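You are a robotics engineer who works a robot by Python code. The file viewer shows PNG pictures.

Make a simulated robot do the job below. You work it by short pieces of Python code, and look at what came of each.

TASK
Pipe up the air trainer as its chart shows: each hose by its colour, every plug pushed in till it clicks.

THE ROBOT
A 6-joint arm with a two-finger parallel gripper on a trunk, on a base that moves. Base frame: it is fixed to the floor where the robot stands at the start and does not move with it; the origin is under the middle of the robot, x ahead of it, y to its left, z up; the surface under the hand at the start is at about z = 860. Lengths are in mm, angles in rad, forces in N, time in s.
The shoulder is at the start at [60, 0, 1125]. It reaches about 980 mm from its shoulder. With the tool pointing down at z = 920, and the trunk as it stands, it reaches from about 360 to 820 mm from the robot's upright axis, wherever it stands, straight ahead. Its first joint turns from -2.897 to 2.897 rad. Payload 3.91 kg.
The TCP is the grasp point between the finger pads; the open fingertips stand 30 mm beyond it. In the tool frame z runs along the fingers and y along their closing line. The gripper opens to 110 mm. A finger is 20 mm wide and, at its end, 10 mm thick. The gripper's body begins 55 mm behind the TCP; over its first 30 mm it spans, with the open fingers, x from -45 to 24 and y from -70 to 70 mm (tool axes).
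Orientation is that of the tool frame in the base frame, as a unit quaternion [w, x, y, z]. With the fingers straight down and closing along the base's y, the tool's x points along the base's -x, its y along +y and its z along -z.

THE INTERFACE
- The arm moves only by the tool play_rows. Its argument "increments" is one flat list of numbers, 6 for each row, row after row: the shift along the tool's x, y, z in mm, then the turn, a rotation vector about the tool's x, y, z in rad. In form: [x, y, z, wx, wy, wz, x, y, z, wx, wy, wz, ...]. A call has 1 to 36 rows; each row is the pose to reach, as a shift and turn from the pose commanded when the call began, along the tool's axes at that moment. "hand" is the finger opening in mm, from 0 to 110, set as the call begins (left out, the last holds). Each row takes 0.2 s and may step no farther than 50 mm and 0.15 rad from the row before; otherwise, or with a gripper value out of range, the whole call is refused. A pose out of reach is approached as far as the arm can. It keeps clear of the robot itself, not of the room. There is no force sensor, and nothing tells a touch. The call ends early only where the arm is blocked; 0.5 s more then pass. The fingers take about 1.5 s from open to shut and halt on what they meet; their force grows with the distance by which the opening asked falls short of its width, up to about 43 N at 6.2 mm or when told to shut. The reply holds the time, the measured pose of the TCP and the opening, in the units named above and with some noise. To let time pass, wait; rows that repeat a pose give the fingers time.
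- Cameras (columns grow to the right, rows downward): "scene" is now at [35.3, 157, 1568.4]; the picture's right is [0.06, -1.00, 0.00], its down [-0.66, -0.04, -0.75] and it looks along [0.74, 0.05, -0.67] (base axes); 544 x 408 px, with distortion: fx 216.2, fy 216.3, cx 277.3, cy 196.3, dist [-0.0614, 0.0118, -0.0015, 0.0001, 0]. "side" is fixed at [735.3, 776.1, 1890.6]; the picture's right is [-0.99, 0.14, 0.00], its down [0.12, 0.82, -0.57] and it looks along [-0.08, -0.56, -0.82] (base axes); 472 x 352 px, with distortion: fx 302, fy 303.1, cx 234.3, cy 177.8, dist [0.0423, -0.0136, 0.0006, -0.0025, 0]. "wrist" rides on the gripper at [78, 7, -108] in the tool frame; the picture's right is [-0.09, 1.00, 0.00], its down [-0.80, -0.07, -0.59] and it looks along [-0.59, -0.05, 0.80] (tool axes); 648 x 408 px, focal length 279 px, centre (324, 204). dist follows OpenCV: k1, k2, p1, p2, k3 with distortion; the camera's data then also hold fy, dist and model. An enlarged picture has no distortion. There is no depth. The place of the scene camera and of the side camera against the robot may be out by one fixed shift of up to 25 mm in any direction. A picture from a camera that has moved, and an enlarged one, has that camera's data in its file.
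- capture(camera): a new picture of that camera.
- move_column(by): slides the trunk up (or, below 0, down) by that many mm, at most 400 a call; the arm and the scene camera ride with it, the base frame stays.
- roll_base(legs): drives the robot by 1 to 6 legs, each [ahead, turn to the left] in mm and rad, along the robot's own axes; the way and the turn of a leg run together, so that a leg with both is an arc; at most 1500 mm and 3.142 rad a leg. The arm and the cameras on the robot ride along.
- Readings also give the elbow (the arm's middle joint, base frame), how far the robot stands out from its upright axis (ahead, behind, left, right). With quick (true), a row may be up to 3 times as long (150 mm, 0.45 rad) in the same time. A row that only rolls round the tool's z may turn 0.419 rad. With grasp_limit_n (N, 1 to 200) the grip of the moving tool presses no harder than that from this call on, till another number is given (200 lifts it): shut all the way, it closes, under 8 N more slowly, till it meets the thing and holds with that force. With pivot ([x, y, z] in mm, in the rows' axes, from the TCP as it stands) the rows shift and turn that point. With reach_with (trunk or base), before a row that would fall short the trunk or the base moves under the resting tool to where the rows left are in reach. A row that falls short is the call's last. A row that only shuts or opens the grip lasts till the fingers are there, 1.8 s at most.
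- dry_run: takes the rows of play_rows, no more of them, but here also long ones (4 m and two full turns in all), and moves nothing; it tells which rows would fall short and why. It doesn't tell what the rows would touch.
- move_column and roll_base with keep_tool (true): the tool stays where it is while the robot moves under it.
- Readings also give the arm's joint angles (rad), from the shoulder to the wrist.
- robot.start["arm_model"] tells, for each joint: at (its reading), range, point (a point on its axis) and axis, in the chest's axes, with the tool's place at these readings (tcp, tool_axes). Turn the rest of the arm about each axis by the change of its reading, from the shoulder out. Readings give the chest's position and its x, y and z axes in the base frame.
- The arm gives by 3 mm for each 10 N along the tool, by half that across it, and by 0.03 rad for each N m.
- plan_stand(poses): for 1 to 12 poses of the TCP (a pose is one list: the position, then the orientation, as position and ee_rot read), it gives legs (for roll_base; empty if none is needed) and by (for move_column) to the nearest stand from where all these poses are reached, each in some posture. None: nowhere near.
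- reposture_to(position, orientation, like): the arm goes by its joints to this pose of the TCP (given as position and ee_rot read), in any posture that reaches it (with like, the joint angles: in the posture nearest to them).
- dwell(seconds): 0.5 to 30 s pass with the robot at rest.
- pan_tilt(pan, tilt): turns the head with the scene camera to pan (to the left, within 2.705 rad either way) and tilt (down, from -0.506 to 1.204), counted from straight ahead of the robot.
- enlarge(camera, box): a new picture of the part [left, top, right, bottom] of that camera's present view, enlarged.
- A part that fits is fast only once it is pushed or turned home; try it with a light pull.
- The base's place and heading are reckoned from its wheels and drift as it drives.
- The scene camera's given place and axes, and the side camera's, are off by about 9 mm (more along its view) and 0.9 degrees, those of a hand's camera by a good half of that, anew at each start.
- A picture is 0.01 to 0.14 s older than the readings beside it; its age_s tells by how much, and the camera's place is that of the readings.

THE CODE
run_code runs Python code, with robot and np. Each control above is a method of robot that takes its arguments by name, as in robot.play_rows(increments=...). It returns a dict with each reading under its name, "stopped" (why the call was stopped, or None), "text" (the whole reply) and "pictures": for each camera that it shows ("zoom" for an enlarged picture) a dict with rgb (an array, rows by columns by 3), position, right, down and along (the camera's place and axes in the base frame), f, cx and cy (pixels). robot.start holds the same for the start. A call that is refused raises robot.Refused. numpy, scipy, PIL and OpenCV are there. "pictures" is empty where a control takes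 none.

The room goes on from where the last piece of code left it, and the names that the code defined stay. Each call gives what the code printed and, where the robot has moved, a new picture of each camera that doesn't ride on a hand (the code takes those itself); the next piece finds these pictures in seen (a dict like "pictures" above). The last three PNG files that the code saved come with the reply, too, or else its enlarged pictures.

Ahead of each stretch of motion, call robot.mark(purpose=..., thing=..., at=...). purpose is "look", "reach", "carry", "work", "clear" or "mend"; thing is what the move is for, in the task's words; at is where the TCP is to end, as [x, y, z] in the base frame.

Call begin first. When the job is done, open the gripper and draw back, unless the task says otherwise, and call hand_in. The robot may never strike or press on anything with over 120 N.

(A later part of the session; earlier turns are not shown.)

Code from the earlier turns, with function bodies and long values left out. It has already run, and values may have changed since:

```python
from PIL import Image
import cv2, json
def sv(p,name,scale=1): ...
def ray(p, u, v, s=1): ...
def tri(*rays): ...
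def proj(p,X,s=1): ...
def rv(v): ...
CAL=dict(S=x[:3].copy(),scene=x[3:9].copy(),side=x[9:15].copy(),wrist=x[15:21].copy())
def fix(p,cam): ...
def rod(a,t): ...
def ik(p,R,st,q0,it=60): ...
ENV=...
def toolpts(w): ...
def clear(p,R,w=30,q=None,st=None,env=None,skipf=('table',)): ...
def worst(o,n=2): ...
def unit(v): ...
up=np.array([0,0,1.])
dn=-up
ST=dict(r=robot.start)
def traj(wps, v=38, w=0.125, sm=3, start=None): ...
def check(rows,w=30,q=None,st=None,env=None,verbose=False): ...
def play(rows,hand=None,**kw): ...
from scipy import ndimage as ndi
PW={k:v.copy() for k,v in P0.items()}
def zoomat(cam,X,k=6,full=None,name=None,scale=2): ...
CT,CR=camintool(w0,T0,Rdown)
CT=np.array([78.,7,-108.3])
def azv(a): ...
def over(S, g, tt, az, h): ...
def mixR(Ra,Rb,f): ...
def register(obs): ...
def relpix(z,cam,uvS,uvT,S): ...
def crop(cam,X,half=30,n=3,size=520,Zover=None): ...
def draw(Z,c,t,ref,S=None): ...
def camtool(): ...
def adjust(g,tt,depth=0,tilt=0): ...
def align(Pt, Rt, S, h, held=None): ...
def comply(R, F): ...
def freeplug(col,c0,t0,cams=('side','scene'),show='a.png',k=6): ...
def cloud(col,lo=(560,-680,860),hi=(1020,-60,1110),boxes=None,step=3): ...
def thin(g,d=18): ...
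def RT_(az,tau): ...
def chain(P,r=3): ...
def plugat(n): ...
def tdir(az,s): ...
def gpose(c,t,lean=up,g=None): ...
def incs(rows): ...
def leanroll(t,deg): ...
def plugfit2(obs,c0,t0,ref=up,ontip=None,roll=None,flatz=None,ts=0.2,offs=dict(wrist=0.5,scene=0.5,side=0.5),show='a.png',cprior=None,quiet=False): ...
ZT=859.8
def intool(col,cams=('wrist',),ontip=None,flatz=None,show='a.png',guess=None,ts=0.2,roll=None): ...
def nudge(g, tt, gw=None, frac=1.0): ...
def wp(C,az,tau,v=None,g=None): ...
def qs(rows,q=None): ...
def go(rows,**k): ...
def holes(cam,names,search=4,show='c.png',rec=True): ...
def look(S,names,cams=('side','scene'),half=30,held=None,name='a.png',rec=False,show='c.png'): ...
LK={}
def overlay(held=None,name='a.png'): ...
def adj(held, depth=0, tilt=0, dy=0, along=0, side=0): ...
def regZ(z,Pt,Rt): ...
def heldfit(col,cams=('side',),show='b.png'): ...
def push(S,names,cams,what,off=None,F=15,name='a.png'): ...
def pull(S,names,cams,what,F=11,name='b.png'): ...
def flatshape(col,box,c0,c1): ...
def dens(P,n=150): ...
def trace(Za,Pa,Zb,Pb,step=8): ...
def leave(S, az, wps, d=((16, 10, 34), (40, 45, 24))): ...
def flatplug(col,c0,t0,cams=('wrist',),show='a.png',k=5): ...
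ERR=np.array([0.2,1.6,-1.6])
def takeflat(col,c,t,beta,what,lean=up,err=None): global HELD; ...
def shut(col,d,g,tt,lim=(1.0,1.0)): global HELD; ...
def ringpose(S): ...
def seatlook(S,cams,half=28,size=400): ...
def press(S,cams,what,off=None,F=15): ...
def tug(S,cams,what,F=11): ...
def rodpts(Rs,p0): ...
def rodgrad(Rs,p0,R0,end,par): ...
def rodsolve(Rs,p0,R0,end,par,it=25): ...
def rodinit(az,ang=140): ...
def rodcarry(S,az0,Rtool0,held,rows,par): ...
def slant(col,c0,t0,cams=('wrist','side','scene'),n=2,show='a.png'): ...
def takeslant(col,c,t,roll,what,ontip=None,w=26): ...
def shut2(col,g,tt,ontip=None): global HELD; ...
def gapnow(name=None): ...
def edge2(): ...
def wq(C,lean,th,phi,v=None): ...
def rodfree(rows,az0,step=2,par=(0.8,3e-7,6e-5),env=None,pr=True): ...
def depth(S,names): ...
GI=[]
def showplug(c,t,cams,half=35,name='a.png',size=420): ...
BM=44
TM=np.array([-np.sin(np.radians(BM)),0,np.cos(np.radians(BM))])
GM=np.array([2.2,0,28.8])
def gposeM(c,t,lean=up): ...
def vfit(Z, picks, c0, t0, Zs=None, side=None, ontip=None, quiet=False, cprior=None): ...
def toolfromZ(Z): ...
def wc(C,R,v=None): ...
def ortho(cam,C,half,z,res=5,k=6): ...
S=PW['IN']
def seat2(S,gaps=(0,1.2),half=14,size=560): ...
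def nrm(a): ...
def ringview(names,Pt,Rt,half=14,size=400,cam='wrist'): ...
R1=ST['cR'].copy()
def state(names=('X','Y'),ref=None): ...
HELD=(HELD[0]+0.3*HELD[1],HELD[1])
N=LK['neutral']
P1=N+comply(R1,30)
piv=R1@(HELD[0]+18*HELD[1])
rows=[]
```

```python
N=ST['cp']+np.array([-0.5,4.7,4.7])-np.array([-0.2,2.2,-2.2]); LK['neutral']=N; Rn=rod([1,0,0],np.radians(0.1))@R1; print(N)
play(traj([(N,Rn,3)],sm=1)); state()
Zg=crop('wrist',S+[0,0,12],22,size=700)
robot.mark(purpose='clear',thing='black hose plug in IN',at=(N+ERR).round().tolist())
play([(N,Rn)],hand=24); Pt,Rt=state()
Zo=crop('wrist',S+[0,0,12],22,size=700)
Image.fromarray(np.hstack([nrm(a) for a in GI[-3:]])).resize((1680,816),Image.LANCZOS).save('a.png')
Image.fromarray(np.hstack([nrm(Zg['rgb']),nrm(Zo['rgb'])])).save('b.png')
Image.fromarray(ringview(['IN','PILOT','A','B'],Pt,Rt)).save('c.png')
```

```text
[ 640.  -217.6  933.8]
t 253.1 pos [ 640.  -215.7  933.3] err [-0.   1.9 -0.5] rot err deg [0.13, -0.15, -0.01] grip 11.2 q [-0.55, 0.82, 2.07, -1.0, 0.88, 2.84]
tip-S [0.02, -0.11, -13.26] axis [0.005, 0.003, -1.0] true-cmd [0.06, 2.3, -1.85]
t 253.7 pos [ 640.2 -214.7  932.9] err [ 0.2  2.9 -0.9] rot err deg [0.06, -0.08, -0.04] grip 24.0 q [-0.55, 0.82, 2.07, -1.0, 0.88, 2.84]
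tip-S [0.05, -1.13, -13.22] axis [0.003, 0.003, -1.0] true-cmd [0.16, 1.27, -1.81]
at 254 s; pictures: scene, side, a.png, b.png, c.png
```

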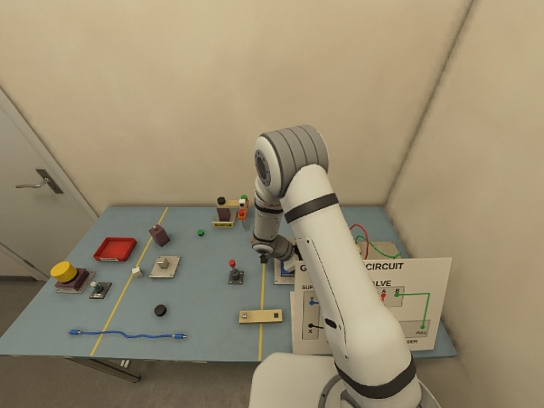

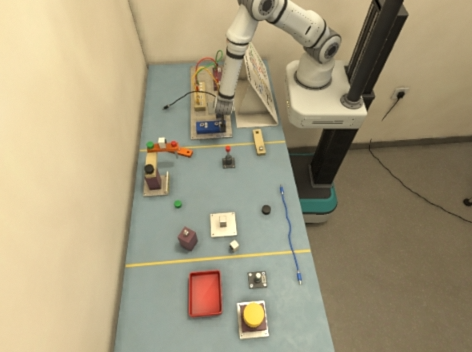

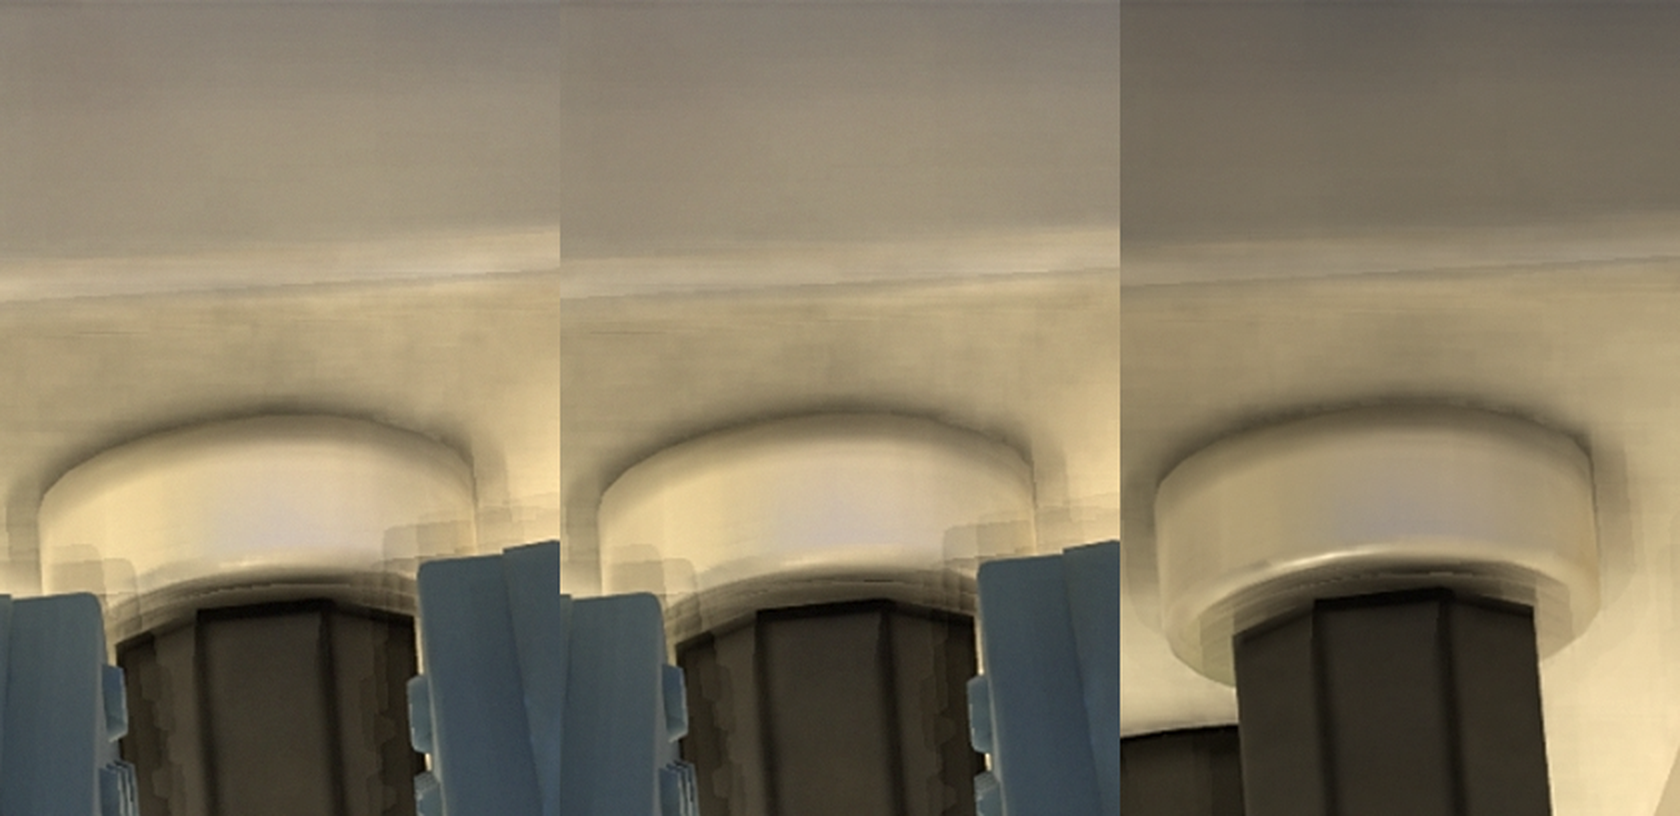

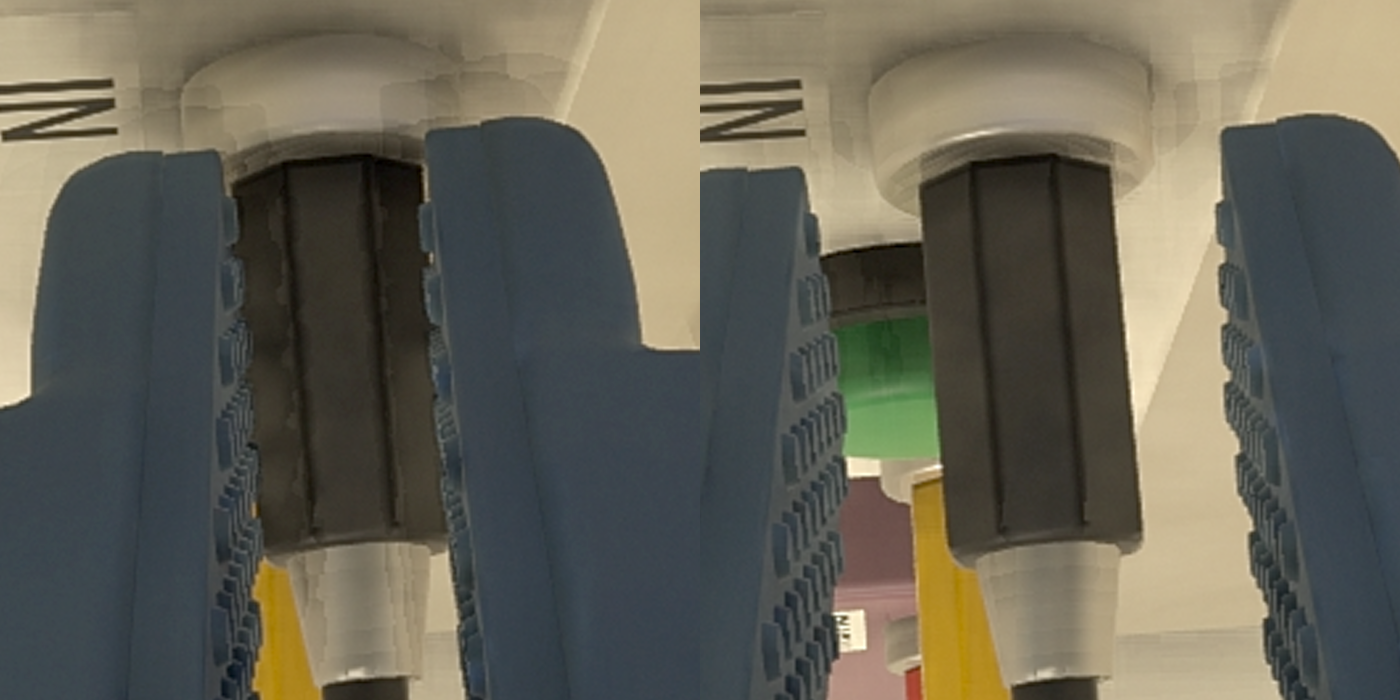

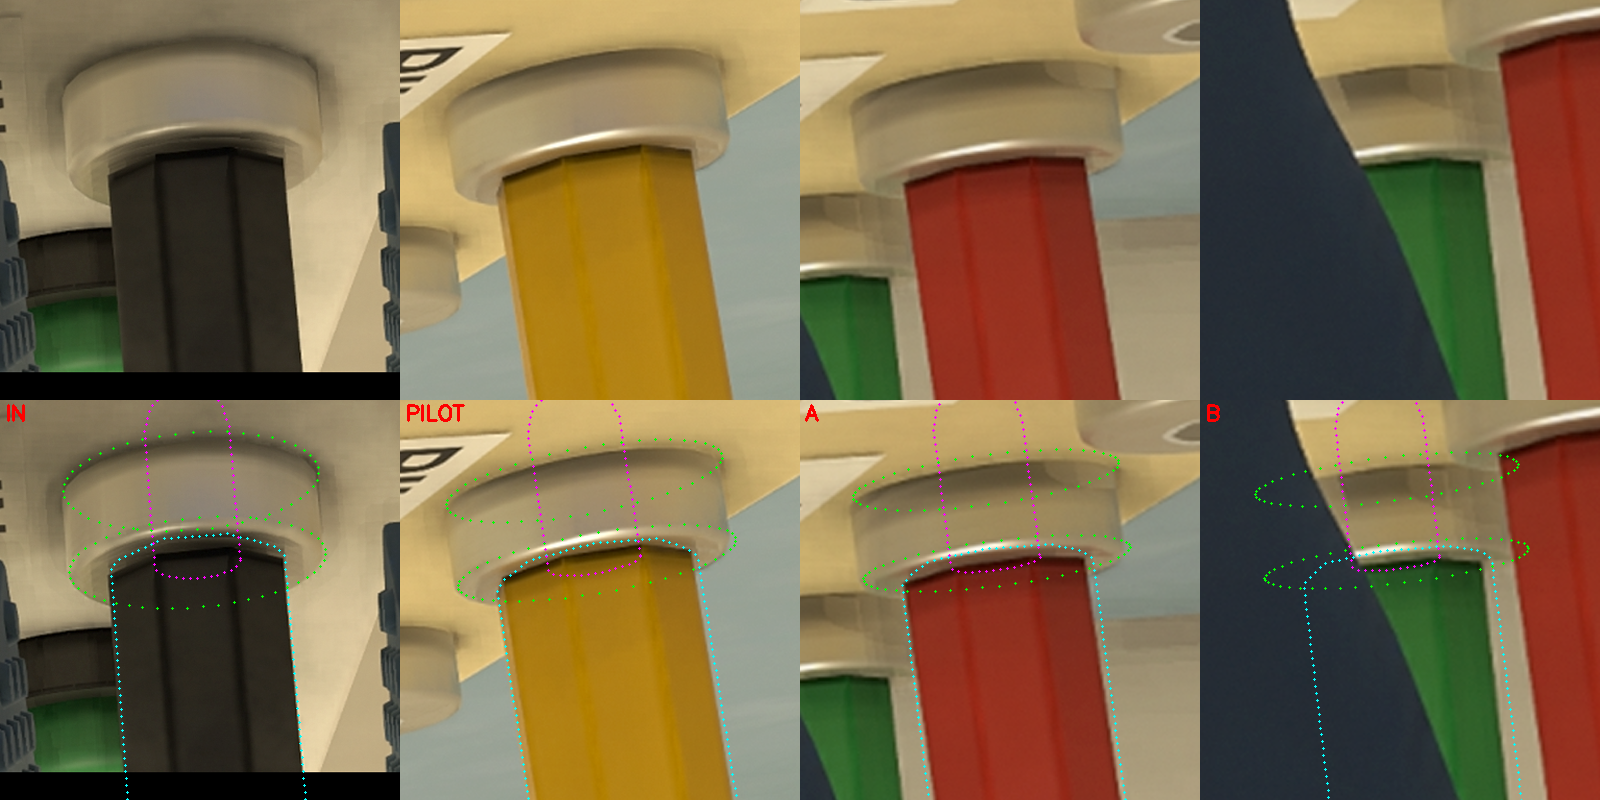

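```python
def sharp(X,Pt,Rt,half=16,size=900,k=6,n=3):
    zs=[zoomat('wrist',X,k) for i in range(n)]; z=zs[0]; Z=fix(z,'wrist'); R=Rt@CR@rv(CAL['wrist'][3:]); Z.update(position=Pt+Rt@(CT+CR@CAL['wrist'][:3]),right=R[:,0],down=R[:,1],along=R[:,2])
    uv=proj(Z,X); kk=z['f']/((X-Z['position'])@Z['along']); sc=size/(2*half*kk); M=np.array([[sc,0,size/2-sc*uv[0]],[0,sc,size/2-sc*uv[1]]])
    a=cv2.warpAffine(np.mean([q['rgb'] for q in zs],0).astype(np.float32),M,(size,size),flags=cv2.INTER_CUBIC).clip(0)
    Z.update(f=Z['f']*sc,cx=Z['cx']*sc+M[0,2],cy=Z['cy']*sc+M[1,2],rgb=(255*(a/a.max())**0.6).astype(np.uint8)); return Z
Z=sharp(S+[0,0,12],Pt,Rt,half=17,k=5.5)
Image.fromarray(np.hstack([Z['rgb'],draw(Z,S+[0,0,12.0],dn,Rt[:,1])])).save('a.png')
```

```text
at 254 s; pictures: a.png
```

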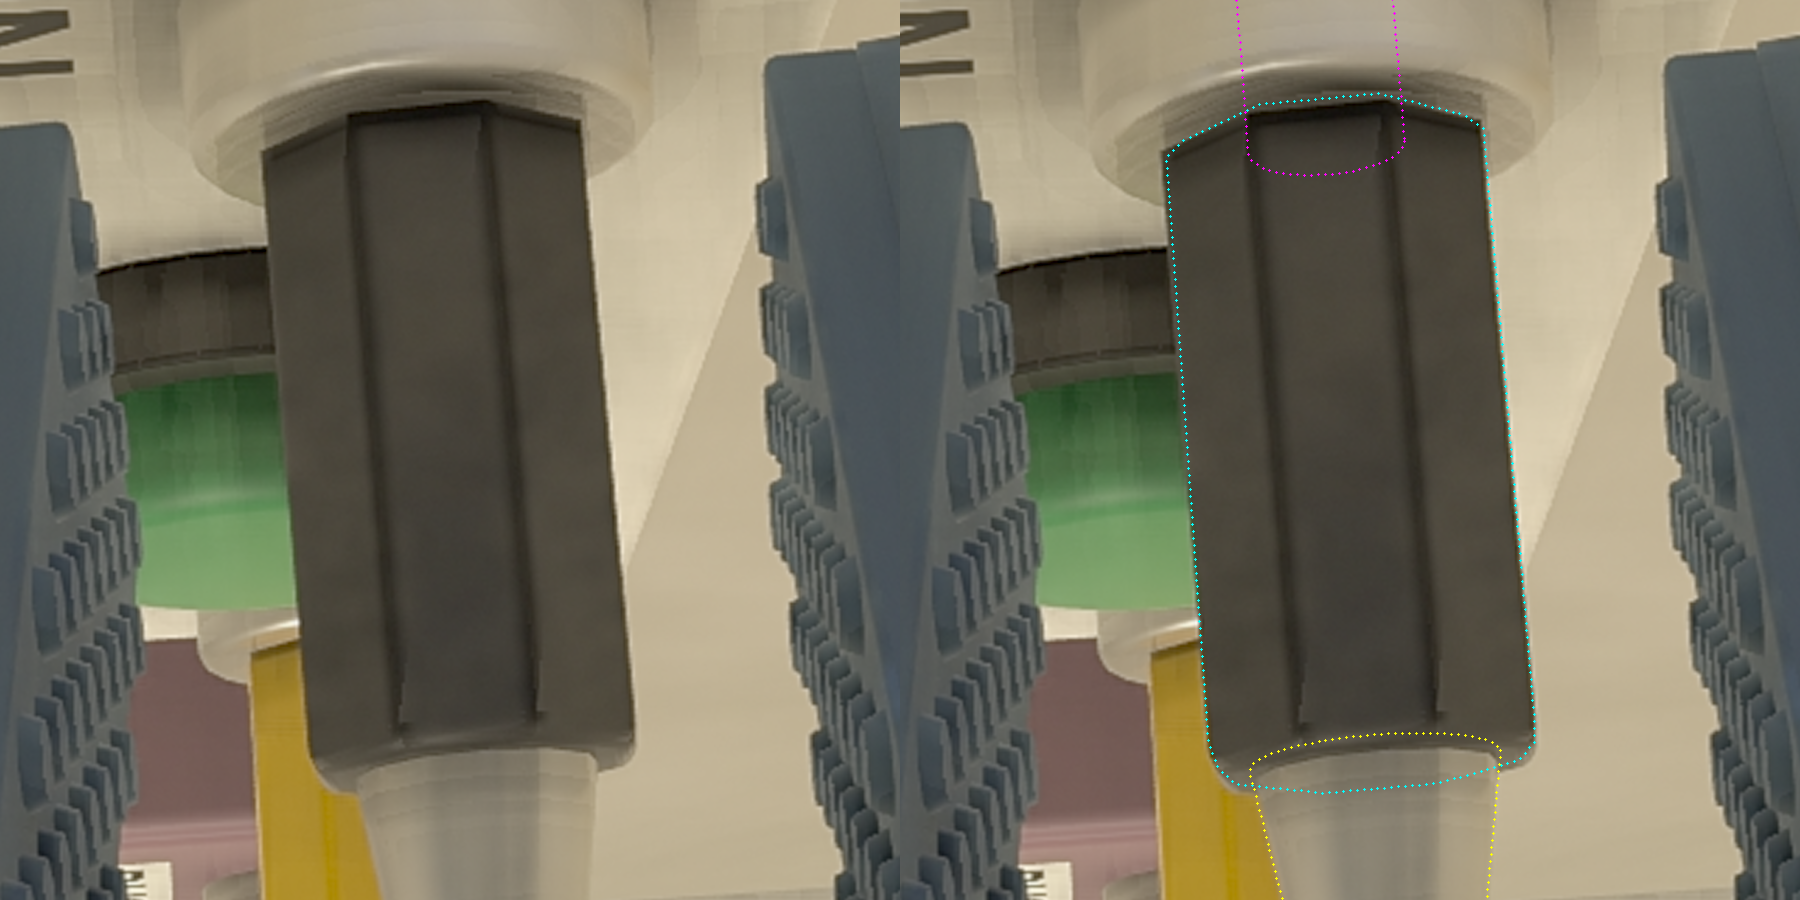

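```python
def profile(n,Pt,Rt,rep=3):
    X=PW[n]; zs=[zoomat('wrist',X,9) for i in range(rep)]; Z=fix(zs[0],'wrist'); R=Rt@CR@rv(CAL['wrist'][3:]); Z.update(position=Pt+Rt@(CT+CR@CAL['wrist'][:3]),right=R[:,0],down=R[:,1],along=R[:,2])
    im=np.mean([q['rgb'] for q in zs],0).astype(np.float32); u=Z['position']-X; el=np.arctan2(u[2],np.hypot(*u[:2])); u=unit([u[0],u[1],0]); v=np.cross(up,u)
    hs=np.arange(-10,4,0.025); ws=np.arange(-3,3.01,0.025)
    P=X+9*u+hs[:,None,None]*up+ws[None,:,None]*v; uv=proj(Z,P.reshape(-1,3)).reshape(len(hs),len(ws),2).astype(np.float32)
    a=cv2.remap(im,uv[...,0],uv[...,1],cv2.INTER_CUBIC).clip(0); pr=a[:,90:150].mean((1,2)); d=np.gradient(ndi.gaussian_filter1d(np.log(pr+8),2.5))
    from scipy.signal import find_peaks
    pk,_=find_peaks(np.abs(d),height=0.004); print(n,'elev %.1f'%np.degrees(el),'3.7*tan %.2f'%(3.7*np.tan(el)),[(round(hs[i],2),round(d[i]*100,1)) for i in pk])
    t=(255*(a/a.max())**0.7).astype(np.uint8)
    for h in range(-10,4): cv2.line(t,(0,int((h+10)/0.025)),(12,int((h+10)/0.025)),(255,0,0),1); cv2.putText(t,str(h),(14,int((h+10)/0.025)+4),0,0.35,(255,0,0),1)
    return t
Image.fromarray(np.hstack([profile(n,Pt,Rt) for n in ('IN','PILOT','A','B')])).resize((1446,840),Image.LANCZOS).save('a.png')
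```

```text
IN elev 19.8 3.7*tan 1.33 [(np.float64(-6.67), np.float32(-1.2)), (np.float64(-6.35), np.float32(-1.7)), (np.float64(-5.82), np.float32(0.9)), (np.float64(-5.17), np.float32(2.1)), (np.float64(-4.62), np.float32(0.7)), (np.float64(-0.32), np.float32(1.2)), (np.float64(0.08), np.float32(-4.5)), (np.float64(0.55), np.float32(-5.4)), (np.float64(0.78), np.float32(3.7)), (np.float64(1.05), np.float32(-4.7)), (np.float64(1.4), np.float32(0.8)), (np.float64(1.65), np.float32(-13.1)), (np.float64(1.85), np.float32(0.8)), (np.float64(2.18), np.float32(6.7))]
PILOT elev 13.4 3.7*tan 0.88 [(np.float64(-6.52), np.float32(-1.0)), (np.float64(-6.05), np.float32(-7.3)), (np.float64(-5.8), np.float32(1.4)), (np.float64(-5.05), np.float32(1.6)), (np.float64(-4.5), np.float32(1.1)), (np.float64(-0.57), np.float32(6.4)), (np.float64(-0.1), np.float32(-7.2)), (np.float64(0.65), np.float32(-12.6)), (np.float64(0.9), np.float32(3.7)), (np.float64(1.25), np.float32(4.9)), (np.float64(1.75), np.float32(0.9)), (np.float64(2.13), np.float32(0.7)), (np.float64(2.55), np.float32(0.5))]
A elev 10.0 3.7*tan 0.66 [(np.float64(-6.47), np.float32(-0.7)), (np.float64(-5.9), np.float32(-6.8)), (np.float64(-5.6), np.float32(1.7)), (np.float64(-4.35), np.float32(1.3)), (np.float64(-3.77), np.float32(0.9)), (np.float64(-3.17), np.float32(0.5)), (np.float64(-0.45), np.float32(5.5)), (np.float64(0.05), np.float32(-7.9)), (np.float64(0.85), np.float32(-9.2)), (np.float64(1.38), np.float32(4.5)), (np.float64(2.25), np.float32(0.6)), (np.float64(2.75), np.float32(0.5)), (np.float64(3.35), np.float32(0.5))]
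B elev 8.9 3.7*tan 0.58 [(np.float64(-6.55), np.float32(-0.6)), (np.float64(-5.87), np.float32(-5.8)), (np.float64(-5.57), np.float32(1.2)), (np.float64(-4.07), np.float32(1.2)), (np.float64(-3.47), np.float32(0.7)), (np.float64(-2.82), np.float32(0.5)), (np.float64(-0.47), np.float32(5.3)), (np.float64(0.05), np.float32(-6.9)), (np.float64(0.7), np.float32(-10.5)), (np.float64(1.13), np.float32(4.9)), (np.float64(2.48), np.float32(0.5)), (np.float64(2.83), np.float32(0.4)), (np.float64(3.68), np.float32(0.4))]
at 254 s; pictures: a.png
```

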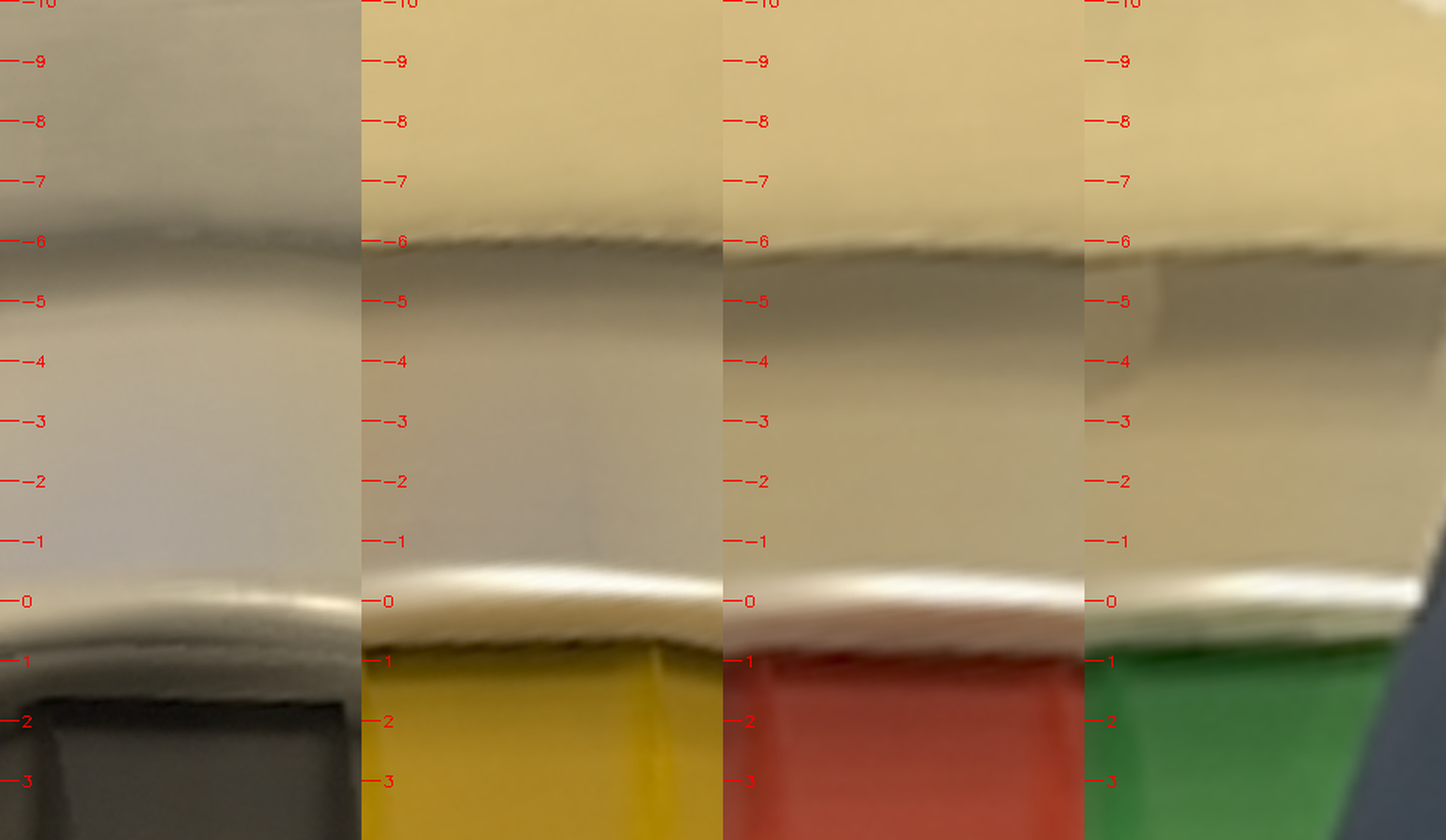

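```python
robot.mark(purpose='work',thing='black hose plug in IN, light pull',at=(N+ERR).round().tolist())
play([(N,Rn)]*2+[(N-comply(Rn,3),Rn),(N-comply(Rn,6),Rn)],hand=0); Pt,Rt=state()
Image.fromarray(np.hstack([nrm(a) for a in GI[-3:]])).resize((1680,816),Image.LANCZOS).save('a.png'); profile('IN',Pt,Rt);
```

```text
t 255.0 pos [ 639.9 -214.6  932.9] err [-0.1  2.6 -2.3] rot err deg [0.03, -0.05, 0.03] grip 11.1 q [-0.55, 0.82, 2.07, -1.0, 0.88, 2.84]
tip-S [-0.3, -0.91, -13.21] axis [0.001, 0.004, -1.0] true-cmd [-0.08, 1.02, -3.15]
IN elev 19.8 3.7*tan 1.33 [(np.float64(-6.75), np.float32(-1.1)), (np.float64(-6.37), np.float32(-2.2)), (np.float64(-5.97), np.float32(3.1)), (np.float64(-5.2), np.float32(2.1)), (np.float64(-4.62), np.float32(0.7)), (np.float64(-0.5), np.float32(-0.5)), (np.float64(0.25), np.float32(-4.0)), (np.float64(0.55), np.float32(-6.4)), (np.float64(0.75), np.float32(3.9)), (np.float64(0.98), np.float32(-4.0)), (np.float64(1.55), np.float32(-8.9)), (np.float64(2.1), np.float32(6.5))]
at 255 s; pictures: scene, side, a.png
```

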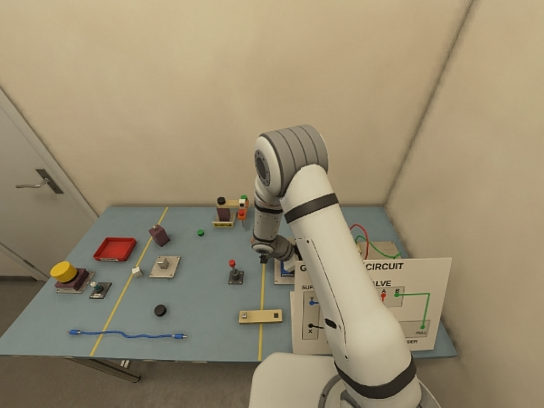

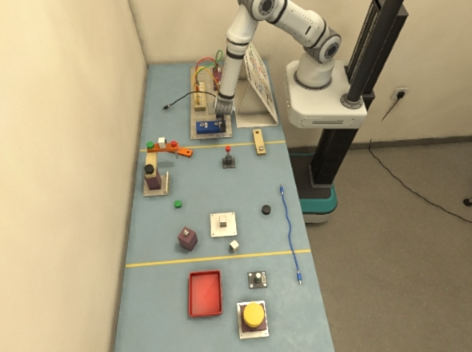

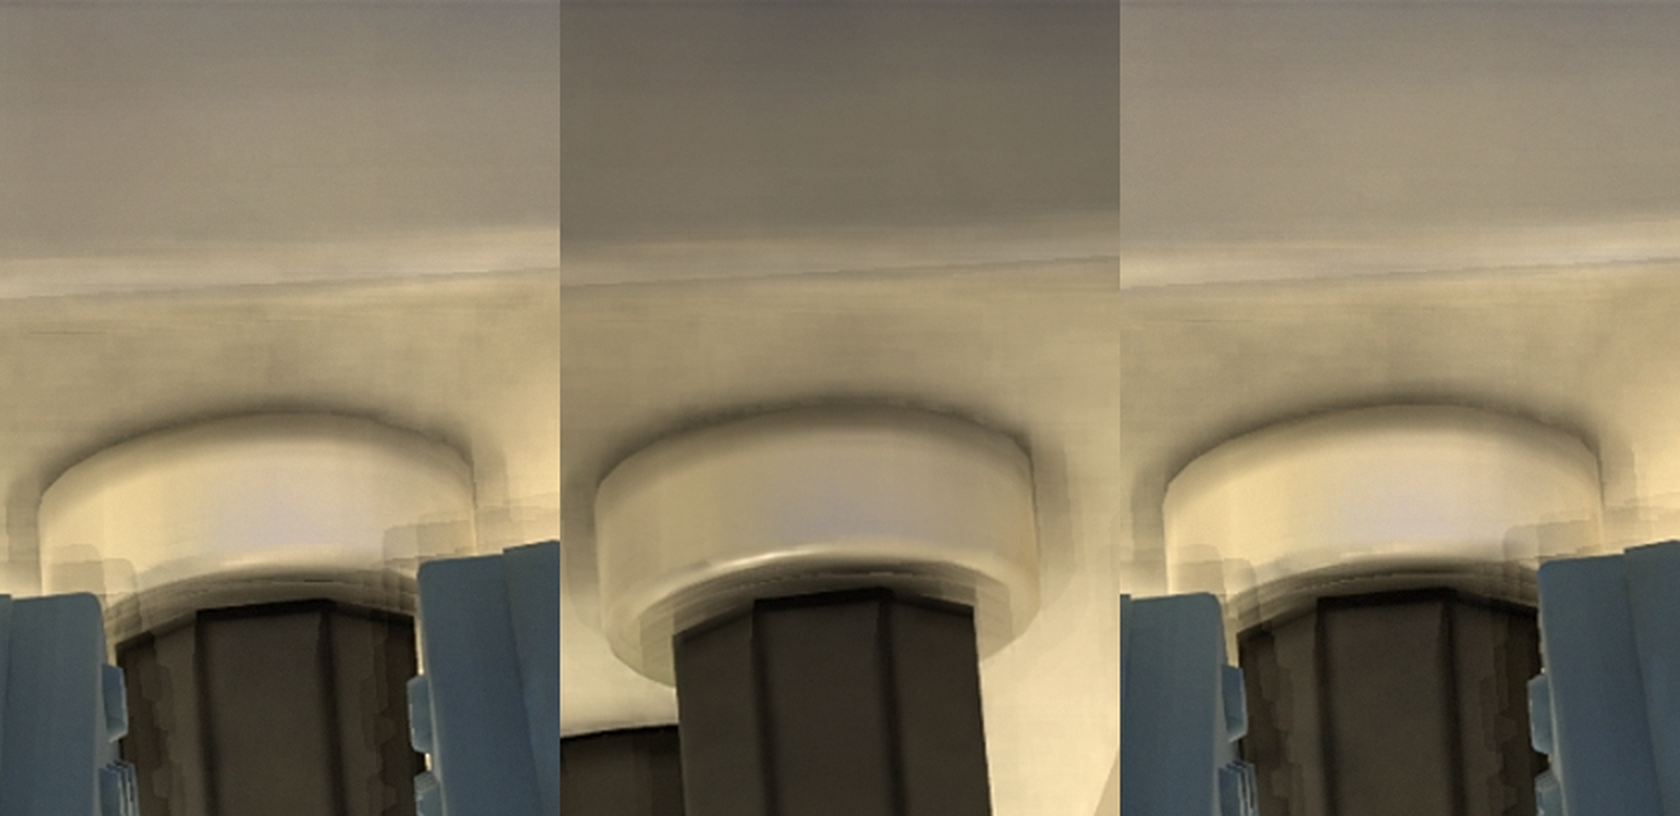

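```python
ENV['pIN']=plugat('IN')
w=robot.capture(camera='wrist')['pictures']['wrist']; sd=robot.capture(camera='side')['pictures']['side']
X0=tri(ray(fix(w,'wrist'),600,132.5),ray(fix(sd,'side'),167.5,107)); print(X0)
CSs=[crop('wrist',X0[0],35,size=600,Zover=(Pt,Rt)),crop('side',X0[0],35,size=600,n=4)]
Image.fromarray(np.hstack([Z['rgb'] for Z in CSs])).save('a.png')
Zsd=fix(zoomat('side',np.array([790,-220,940.]),3,name='b.png',scale=2),'side'); sv(w,'w.png',2)
```

```text
(array([ 877.8, -317.2,  874. ]), [1.0, 1.0])
at 255 s; pictures: a.png, b.png, w.png
```

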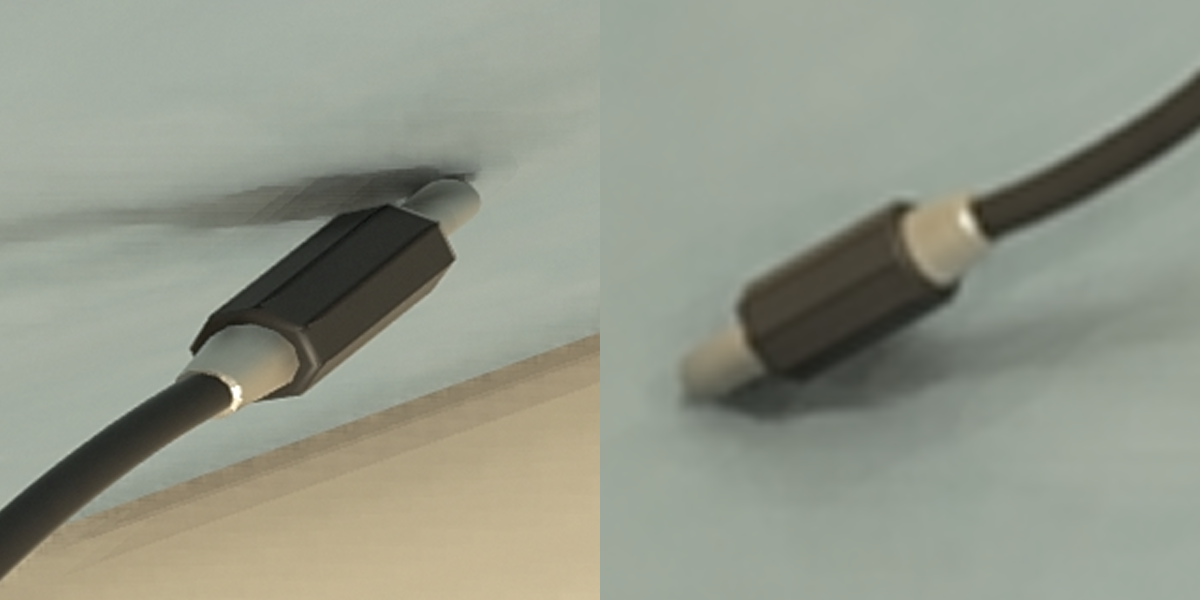

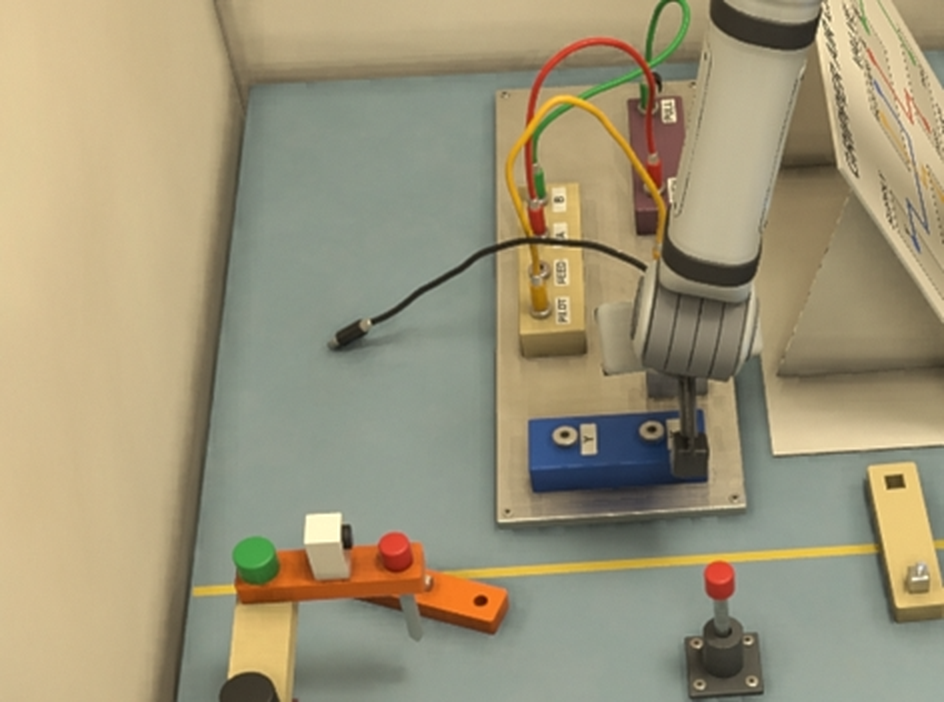

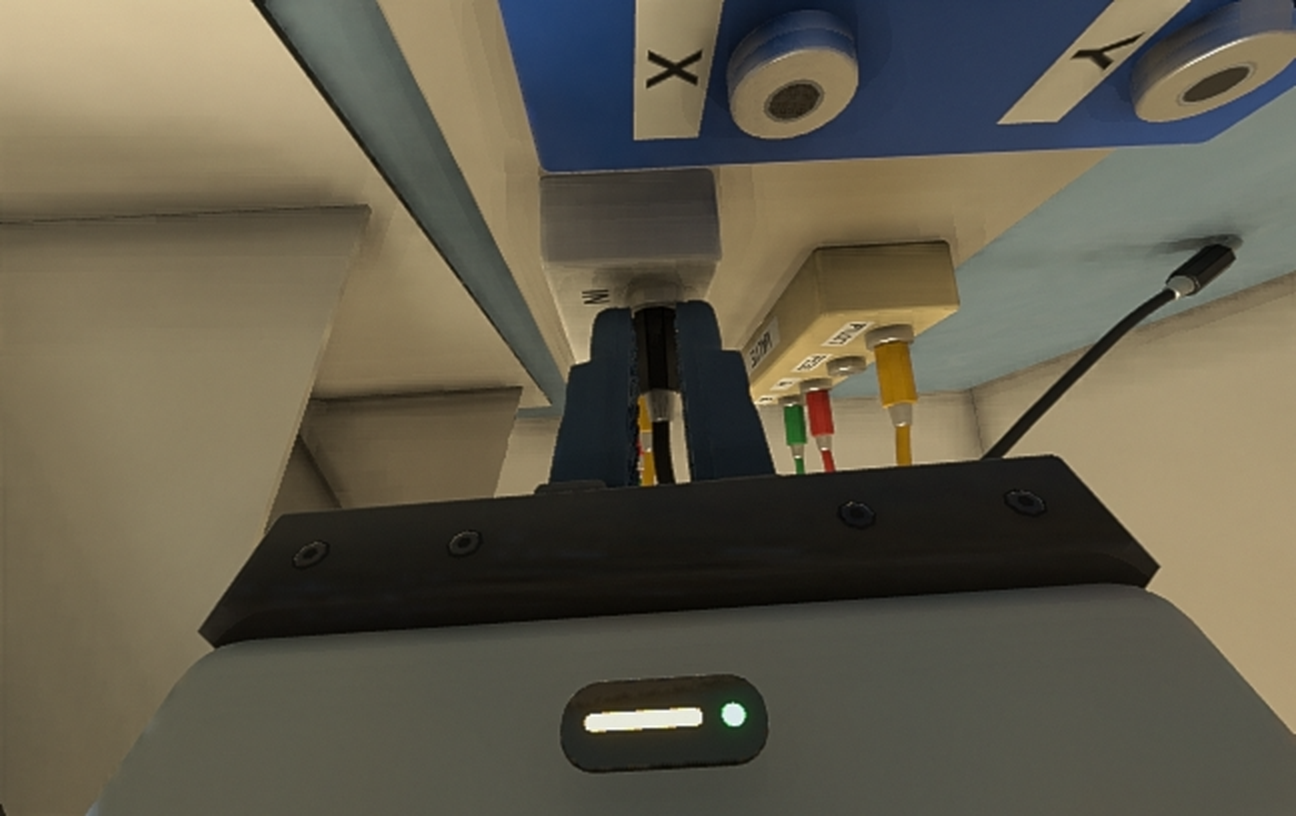

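```python
pk=[(0,-1,(211,318)),(1,-1,(257,309)),(2,-1,(303,327)),(3,-1,(321,365)),(4,-1,(302,394)),(0,1,(342,214)),(1,1,(392,205)),(2,1,(437,222)),(3,1,(455,258)),(4,1,(438,287))]
cF,tF,rf=vfit(CSs[0],pk,X0[0],tdir(-15,30),CSs[1],[(-12,(325,243)),(12,(170,335)),(22,(108,372))],ontip=ZT)
Image.fromarray(np.hstack([draw(Z,cF,tF,rf) for Z in CSs])).save('a.png')
Zw=fix(w,'wrist'); Hs=[(372,320),(410,300),(450,272),(490,250),(530,241),(570,242),(610,252),(640,266)]; Hw=[(1170,293),(1135,315),(1100,347),(1050,395),(990,455)]
HK=trace(Zsd,Hs,Zw,[(u/2*2,v/2*2) for u,v in Hw]); print(HK.round())
```

```text
c [ 883.5 -320.4  873.6] az -2.5 slope 31.6 leanroll -14 tipz 859.0 cost 3.9 [-0.2 -0. ]
[[ 866. -321.  884.]
 [ 862. -321.  885.]
 [ 855. -321.  888.]
 [ 850. -320.  892.]
 [ 844. -319.  896.]
 [ 839. -319.  899.]
 [ 833. -319.  903.]
 [ 828. -318.  907.]
 [ 824. -318.  910.]
 [ 818. -317.  914.]
 [ 814. -317.  917.]
 [ 809. -317.  921.]
 [ 804. -317.  925.]
 [ 799. -316.  928.]
 [ 794. -316.  932.]
 [ 789. -315.  936.]
 [ 785. -315.  939.]
 [ 779. -313.  943.]
 [ 775. -312.  946.]]
at 255 s; pictures: a.png
```

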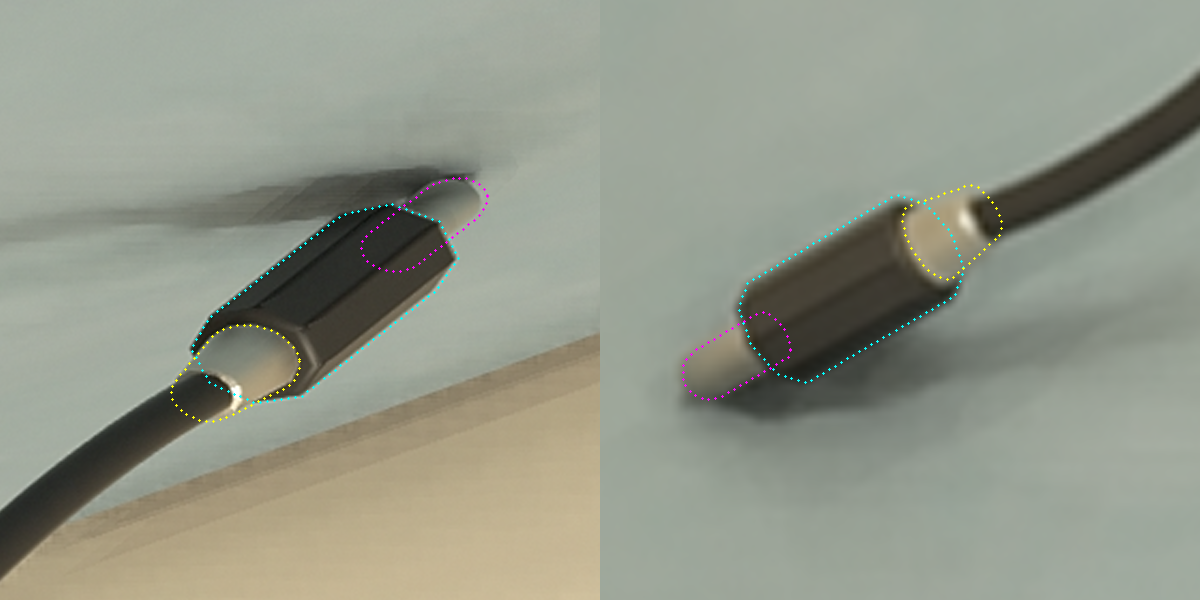

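```python
ENV['hblk']=chain([PW['IN']+[0,0,25],PW['IN']+[3,-3,60],[665,-255,988],[700,-277,988],[735,-292,970],[775,-312,946],[820,-318,912],[855,-321,889]])
def setM(b):
    global BM,TM,GM
    BM=b; TM=np.array([-np.sin(np.radians(b)),0,np.cos(np.radians(b))]); GM=np.array([2.2,0,28.6])
env={k:v for k,v in ENV.items()}
for b in (44,48,52,56):
    setM(b); pG,RG=gposeM(cF,tF,leanroll(tF,-14)); q,ok=ik(pG,RG,ST['st'],np.array([0,1,1.4,0,0.8,0.]))
    T=toolpts(24); X=T[:20,:3]@RG.T+pG
    p,R=over(PW['X'],GM,TM,100,-13.7); q2,ok2=ik(p,R,ST['st'],np.array([-0.6,.8,2,-1,1,-0.3]))
    print(b,ok,np.round(q,2).tolist(),worst(clear(pG,RG,24,q,ST['st'],env),3),'low %.1f'%((X[:,2]-T[:20,3]).min()-ZT),'| X',ok2,np.round(q2,2).tolist(),worst(clear(p,R,24,q2,ST['st'],env),3))
setM(50); pG,RG=gposeM(cF,tF,leanroll(tF,-14)); pre=pG-38*RG[:,2]+[0,0,3]
LK['neutral']=N; R0=ST['cR'].copy(); Rm=RT_(92,24)
wps=leave(S,92,[([715,-160,1020],mixR(Rm,RG,0.35),40),([810,-195,1035],mixR(Rm,RG,0.65),40),([872,-285,1005],mixR(Rm,RG,0.95),36),(pre-22*RG[:,2],RG,28),(pre,RG,16)])
rows=traj(wps,sm=2.5,w=0.13); check(rows,24,verbose=True);
```

```text
44 True [0.04, 1.0, 1.5, 0.48, 0.45, -0.4] [('hyel', 4), ('hblk', 17), ('hred', 46)] low 7.5 | X True [-0.7, 0.85, 1.96, -0.93, 0.93, -0.38] [('supply', 5), ('plate', 38), ('joy', 51)]
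48 True [0.04, 1.02, 1.43, 0.4, 0.56, -0.32] [('hyel', 14), ('hblk', 18), ('hred', 51)] low 7.8 | X True [-0.72, 0.89, 1.93, -0.95, 1.0, -0.35] [('supply', 4), ('plate', 37), ('joy', 38)]
52 True [0.04, 1.05, 1.36, 0.34, 0.66, -0.26] [('hblk', 20), ('hyel', 25), ('hred', 57)] low 8.0 | X True [-0.74, 0.92, 1.91, -0.97, 1.06, -0.33] [('supply', 3), ('joy', 26), ('plate', 36)]
56 True [0.04, 1.08, 1.28, 0.3, 0.78, -0.22] [('hblk', 21), ('hyel', 36), ('hred', 64)] low 8.2 | X True [-0.76, 0.95, 1.88, -0.98, 1.13, -0.3] [('supply', 3), ('joy', 14), ('plate', 36)]
0 [ 640.  -217.3  934.9] [-0.54, 0.81, 2.08, -1.0, 0.88, 2.84] [('pIN', 5), ('button', 6)]
1 [ 639.9 -215.1  935.9] [-0.54, 0.8, 2.08, -0.99, 0.86, 2.82] [('pIN', 5), ('button', 7)]
2 [ 639.7 -208.9  940.1] [-0.53, 0.77, 2.09, -0.95, 0.81, 2.78] [('pIN', 7), ('button', 10)]
3 [ 639.3 -197.8  951.5] [-0.52, 0.71, 2.11, -0.87, 0.74, 2.69] [('pIN', 16), ('hblk', 19)]
4 [ 641.6 -185.9  967.4] [-0.51, 0.65, 2.12, -0.77, 0.68, 2.56] [('pIN', 31), ('hblk', 32)]
5 [ 651.2 -176.6  982.9] [-0.5, 0.6, 2.12, -0.7, 0.65, 2.42] [('hblk', 39), ('pIN', 44)]
6 [ 668.4 -170.8  994.9] [-0.48, 0.58, 2.09, -0.66, 0.62, 2.25] [('hblk', 46), ('pIN', 57)]
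7 [ 688.1 -166.2 1005.5] [-0.46, 0.57, 2.06, -0.63, 0.59, 2.08] [('hblk', 59), ('supply', 73)]
8 [ 709.5 -164.4 1015.1] [-0.44, 0.56, 2.02, -0.57, 0.56, 1.88] [('hblk', 72), ('supply', 82)]
9 [ 734.3 -168.2 1022.4] [-0.4, 0.57, 1.97, -0.49, 0.54, 1.64] [('hblk', 83), ('supply', 89)]
10 [ 762.2 -177.4 1027.4] [-0.34, 0.59, 1.9, -0.37, 0.52, 1.37] [('hblk', 91), ('supply', 94)]
11 [ 790.  -189.4 1030.8] [-0.29, 0.62, 1.83, -0.23, 0.52, 1.07] [('hyel', 95), ('hblk', 97)]
12 [ 814.4 -207.2 1029.4] [-0.23, 0.65, 1.76, -0.09, 0.53, 0.77] [('hyel', 85), ('hblk', 98)]
13 [ 835.  -231.3 1022.9] [-0.16, 0.7, 1.68, 0.06, 0.55, 0.46] [('hyel', 68), ('hblk', 91)]
14 [ 853.2 -258.3 1013.6] [-0.1, 0.76, 1.6, 0.18, 0.6, 0.18] [('hyel', 66), ('hblk', 80)]
15 [ 865.8 -283.7 1001.8] [-0.04, 0.81, 1.53, 0.26, 0.64, -0.02] [('hblk', 69), ('hyel', 75)]
16 [ 871.2 -307.   986.7] [0.0, 0.86, 1.49, 0.3, 0.67, -0.15] [('hyel', 54), ('hblk', 56)]
17 [ 871.7 -324.4  969.6] [0.03, 0.9, 1.46, 0.33, 0.67, -0.23] [('hyel', 39), ('hblk', 45)]
18 [ 872.8 -332.8  954.2] [0.05, 0.93, 1.45, 0.34, 0.66, -0.27] [('hyel', 31), ('hblk', 37)]
19 [ 874.  -333.4  944.9] [0.05, 0.95, 1.44, 0.35, 0.65, -0.28] [('hyel', 27), ('hblk', 31)]
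20 [ 874.6 -332.7  941.4] [0.05, 0.95, 1.44, 0.35, 0.65, -0.28] [('hyel', 25), ('hblk', 28)]
rows 21 joint margin 0.17 max dq 0.30 q end [0.05, 0.95, 1.44, 0.35, 0.65, -0.28] [('pIN', (5, 1)), ('button', (6, 0)), ('hblk', (9, 0)), ('btn', (25, 0))]
at 255 s; pictures: none, as the robot has not moved
```

```python
setM(48); pG,RG=gposeM(cF,tF,leanroll(tF,-14)); pre=pG-38*RG[:,2]+[0,0,3]-ERR
wps=leave(S,92,[([715,-160,1020],mixR(Rm,RG,0.35),40),([810,-195,1035],mixR(Rm,RG,0.65),40),([872,-285,1005],mixR(Rm,RG,0.95),36),(pre-20*RG[:,2]+[4,0,0],RG,28),(pre,RG,16)])
rows=traj(wps,sm=2.5,w=0.13); check(rows,24)
robot.mark(purpose='reach',thing='black hose free plug',at=pG.round().tolist()); go(rows,hand=24)
w=robot.capture(camera='wrist')['pictures']['wrist']; sv(w,'w.png',2)
CSs=[crop('wrist',cF,20,size=600),crop('side',cF,20,size=600,n=3)]
for Z in CSs: Z['rgb']=(255*(Z['rgb']/255.)**0.7).astype(np.uint8)
Image.fromarray(np.vstack([np.hstack([Z['rgb'] for Z in CSs]),np.hstack([draw(Z,cF,tF,rf) for Z in CSs])])).save('a.png')
```

```text
rows 21 joint margin 0.17 max dq 0.32 q end [0.05, 0.94, 1.48, 0.38, 0.6, -0.31] [('pIN', (5, 1)), ('button', (6, 0)), ('hblk', (9, 0)), ('hyel', (19, 20))]
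t 260.0 pos [ 873.2 -331.6  941.7] err [ 1.   2.3 -1.1] rot err deg [0.17, -0.15, -0.18] grip 23.7 q [0.05, 0.94, 1.47, 0.38, 0.6, -0.31]
at 260 s; pictures: scene, side, w.png, a.png
```

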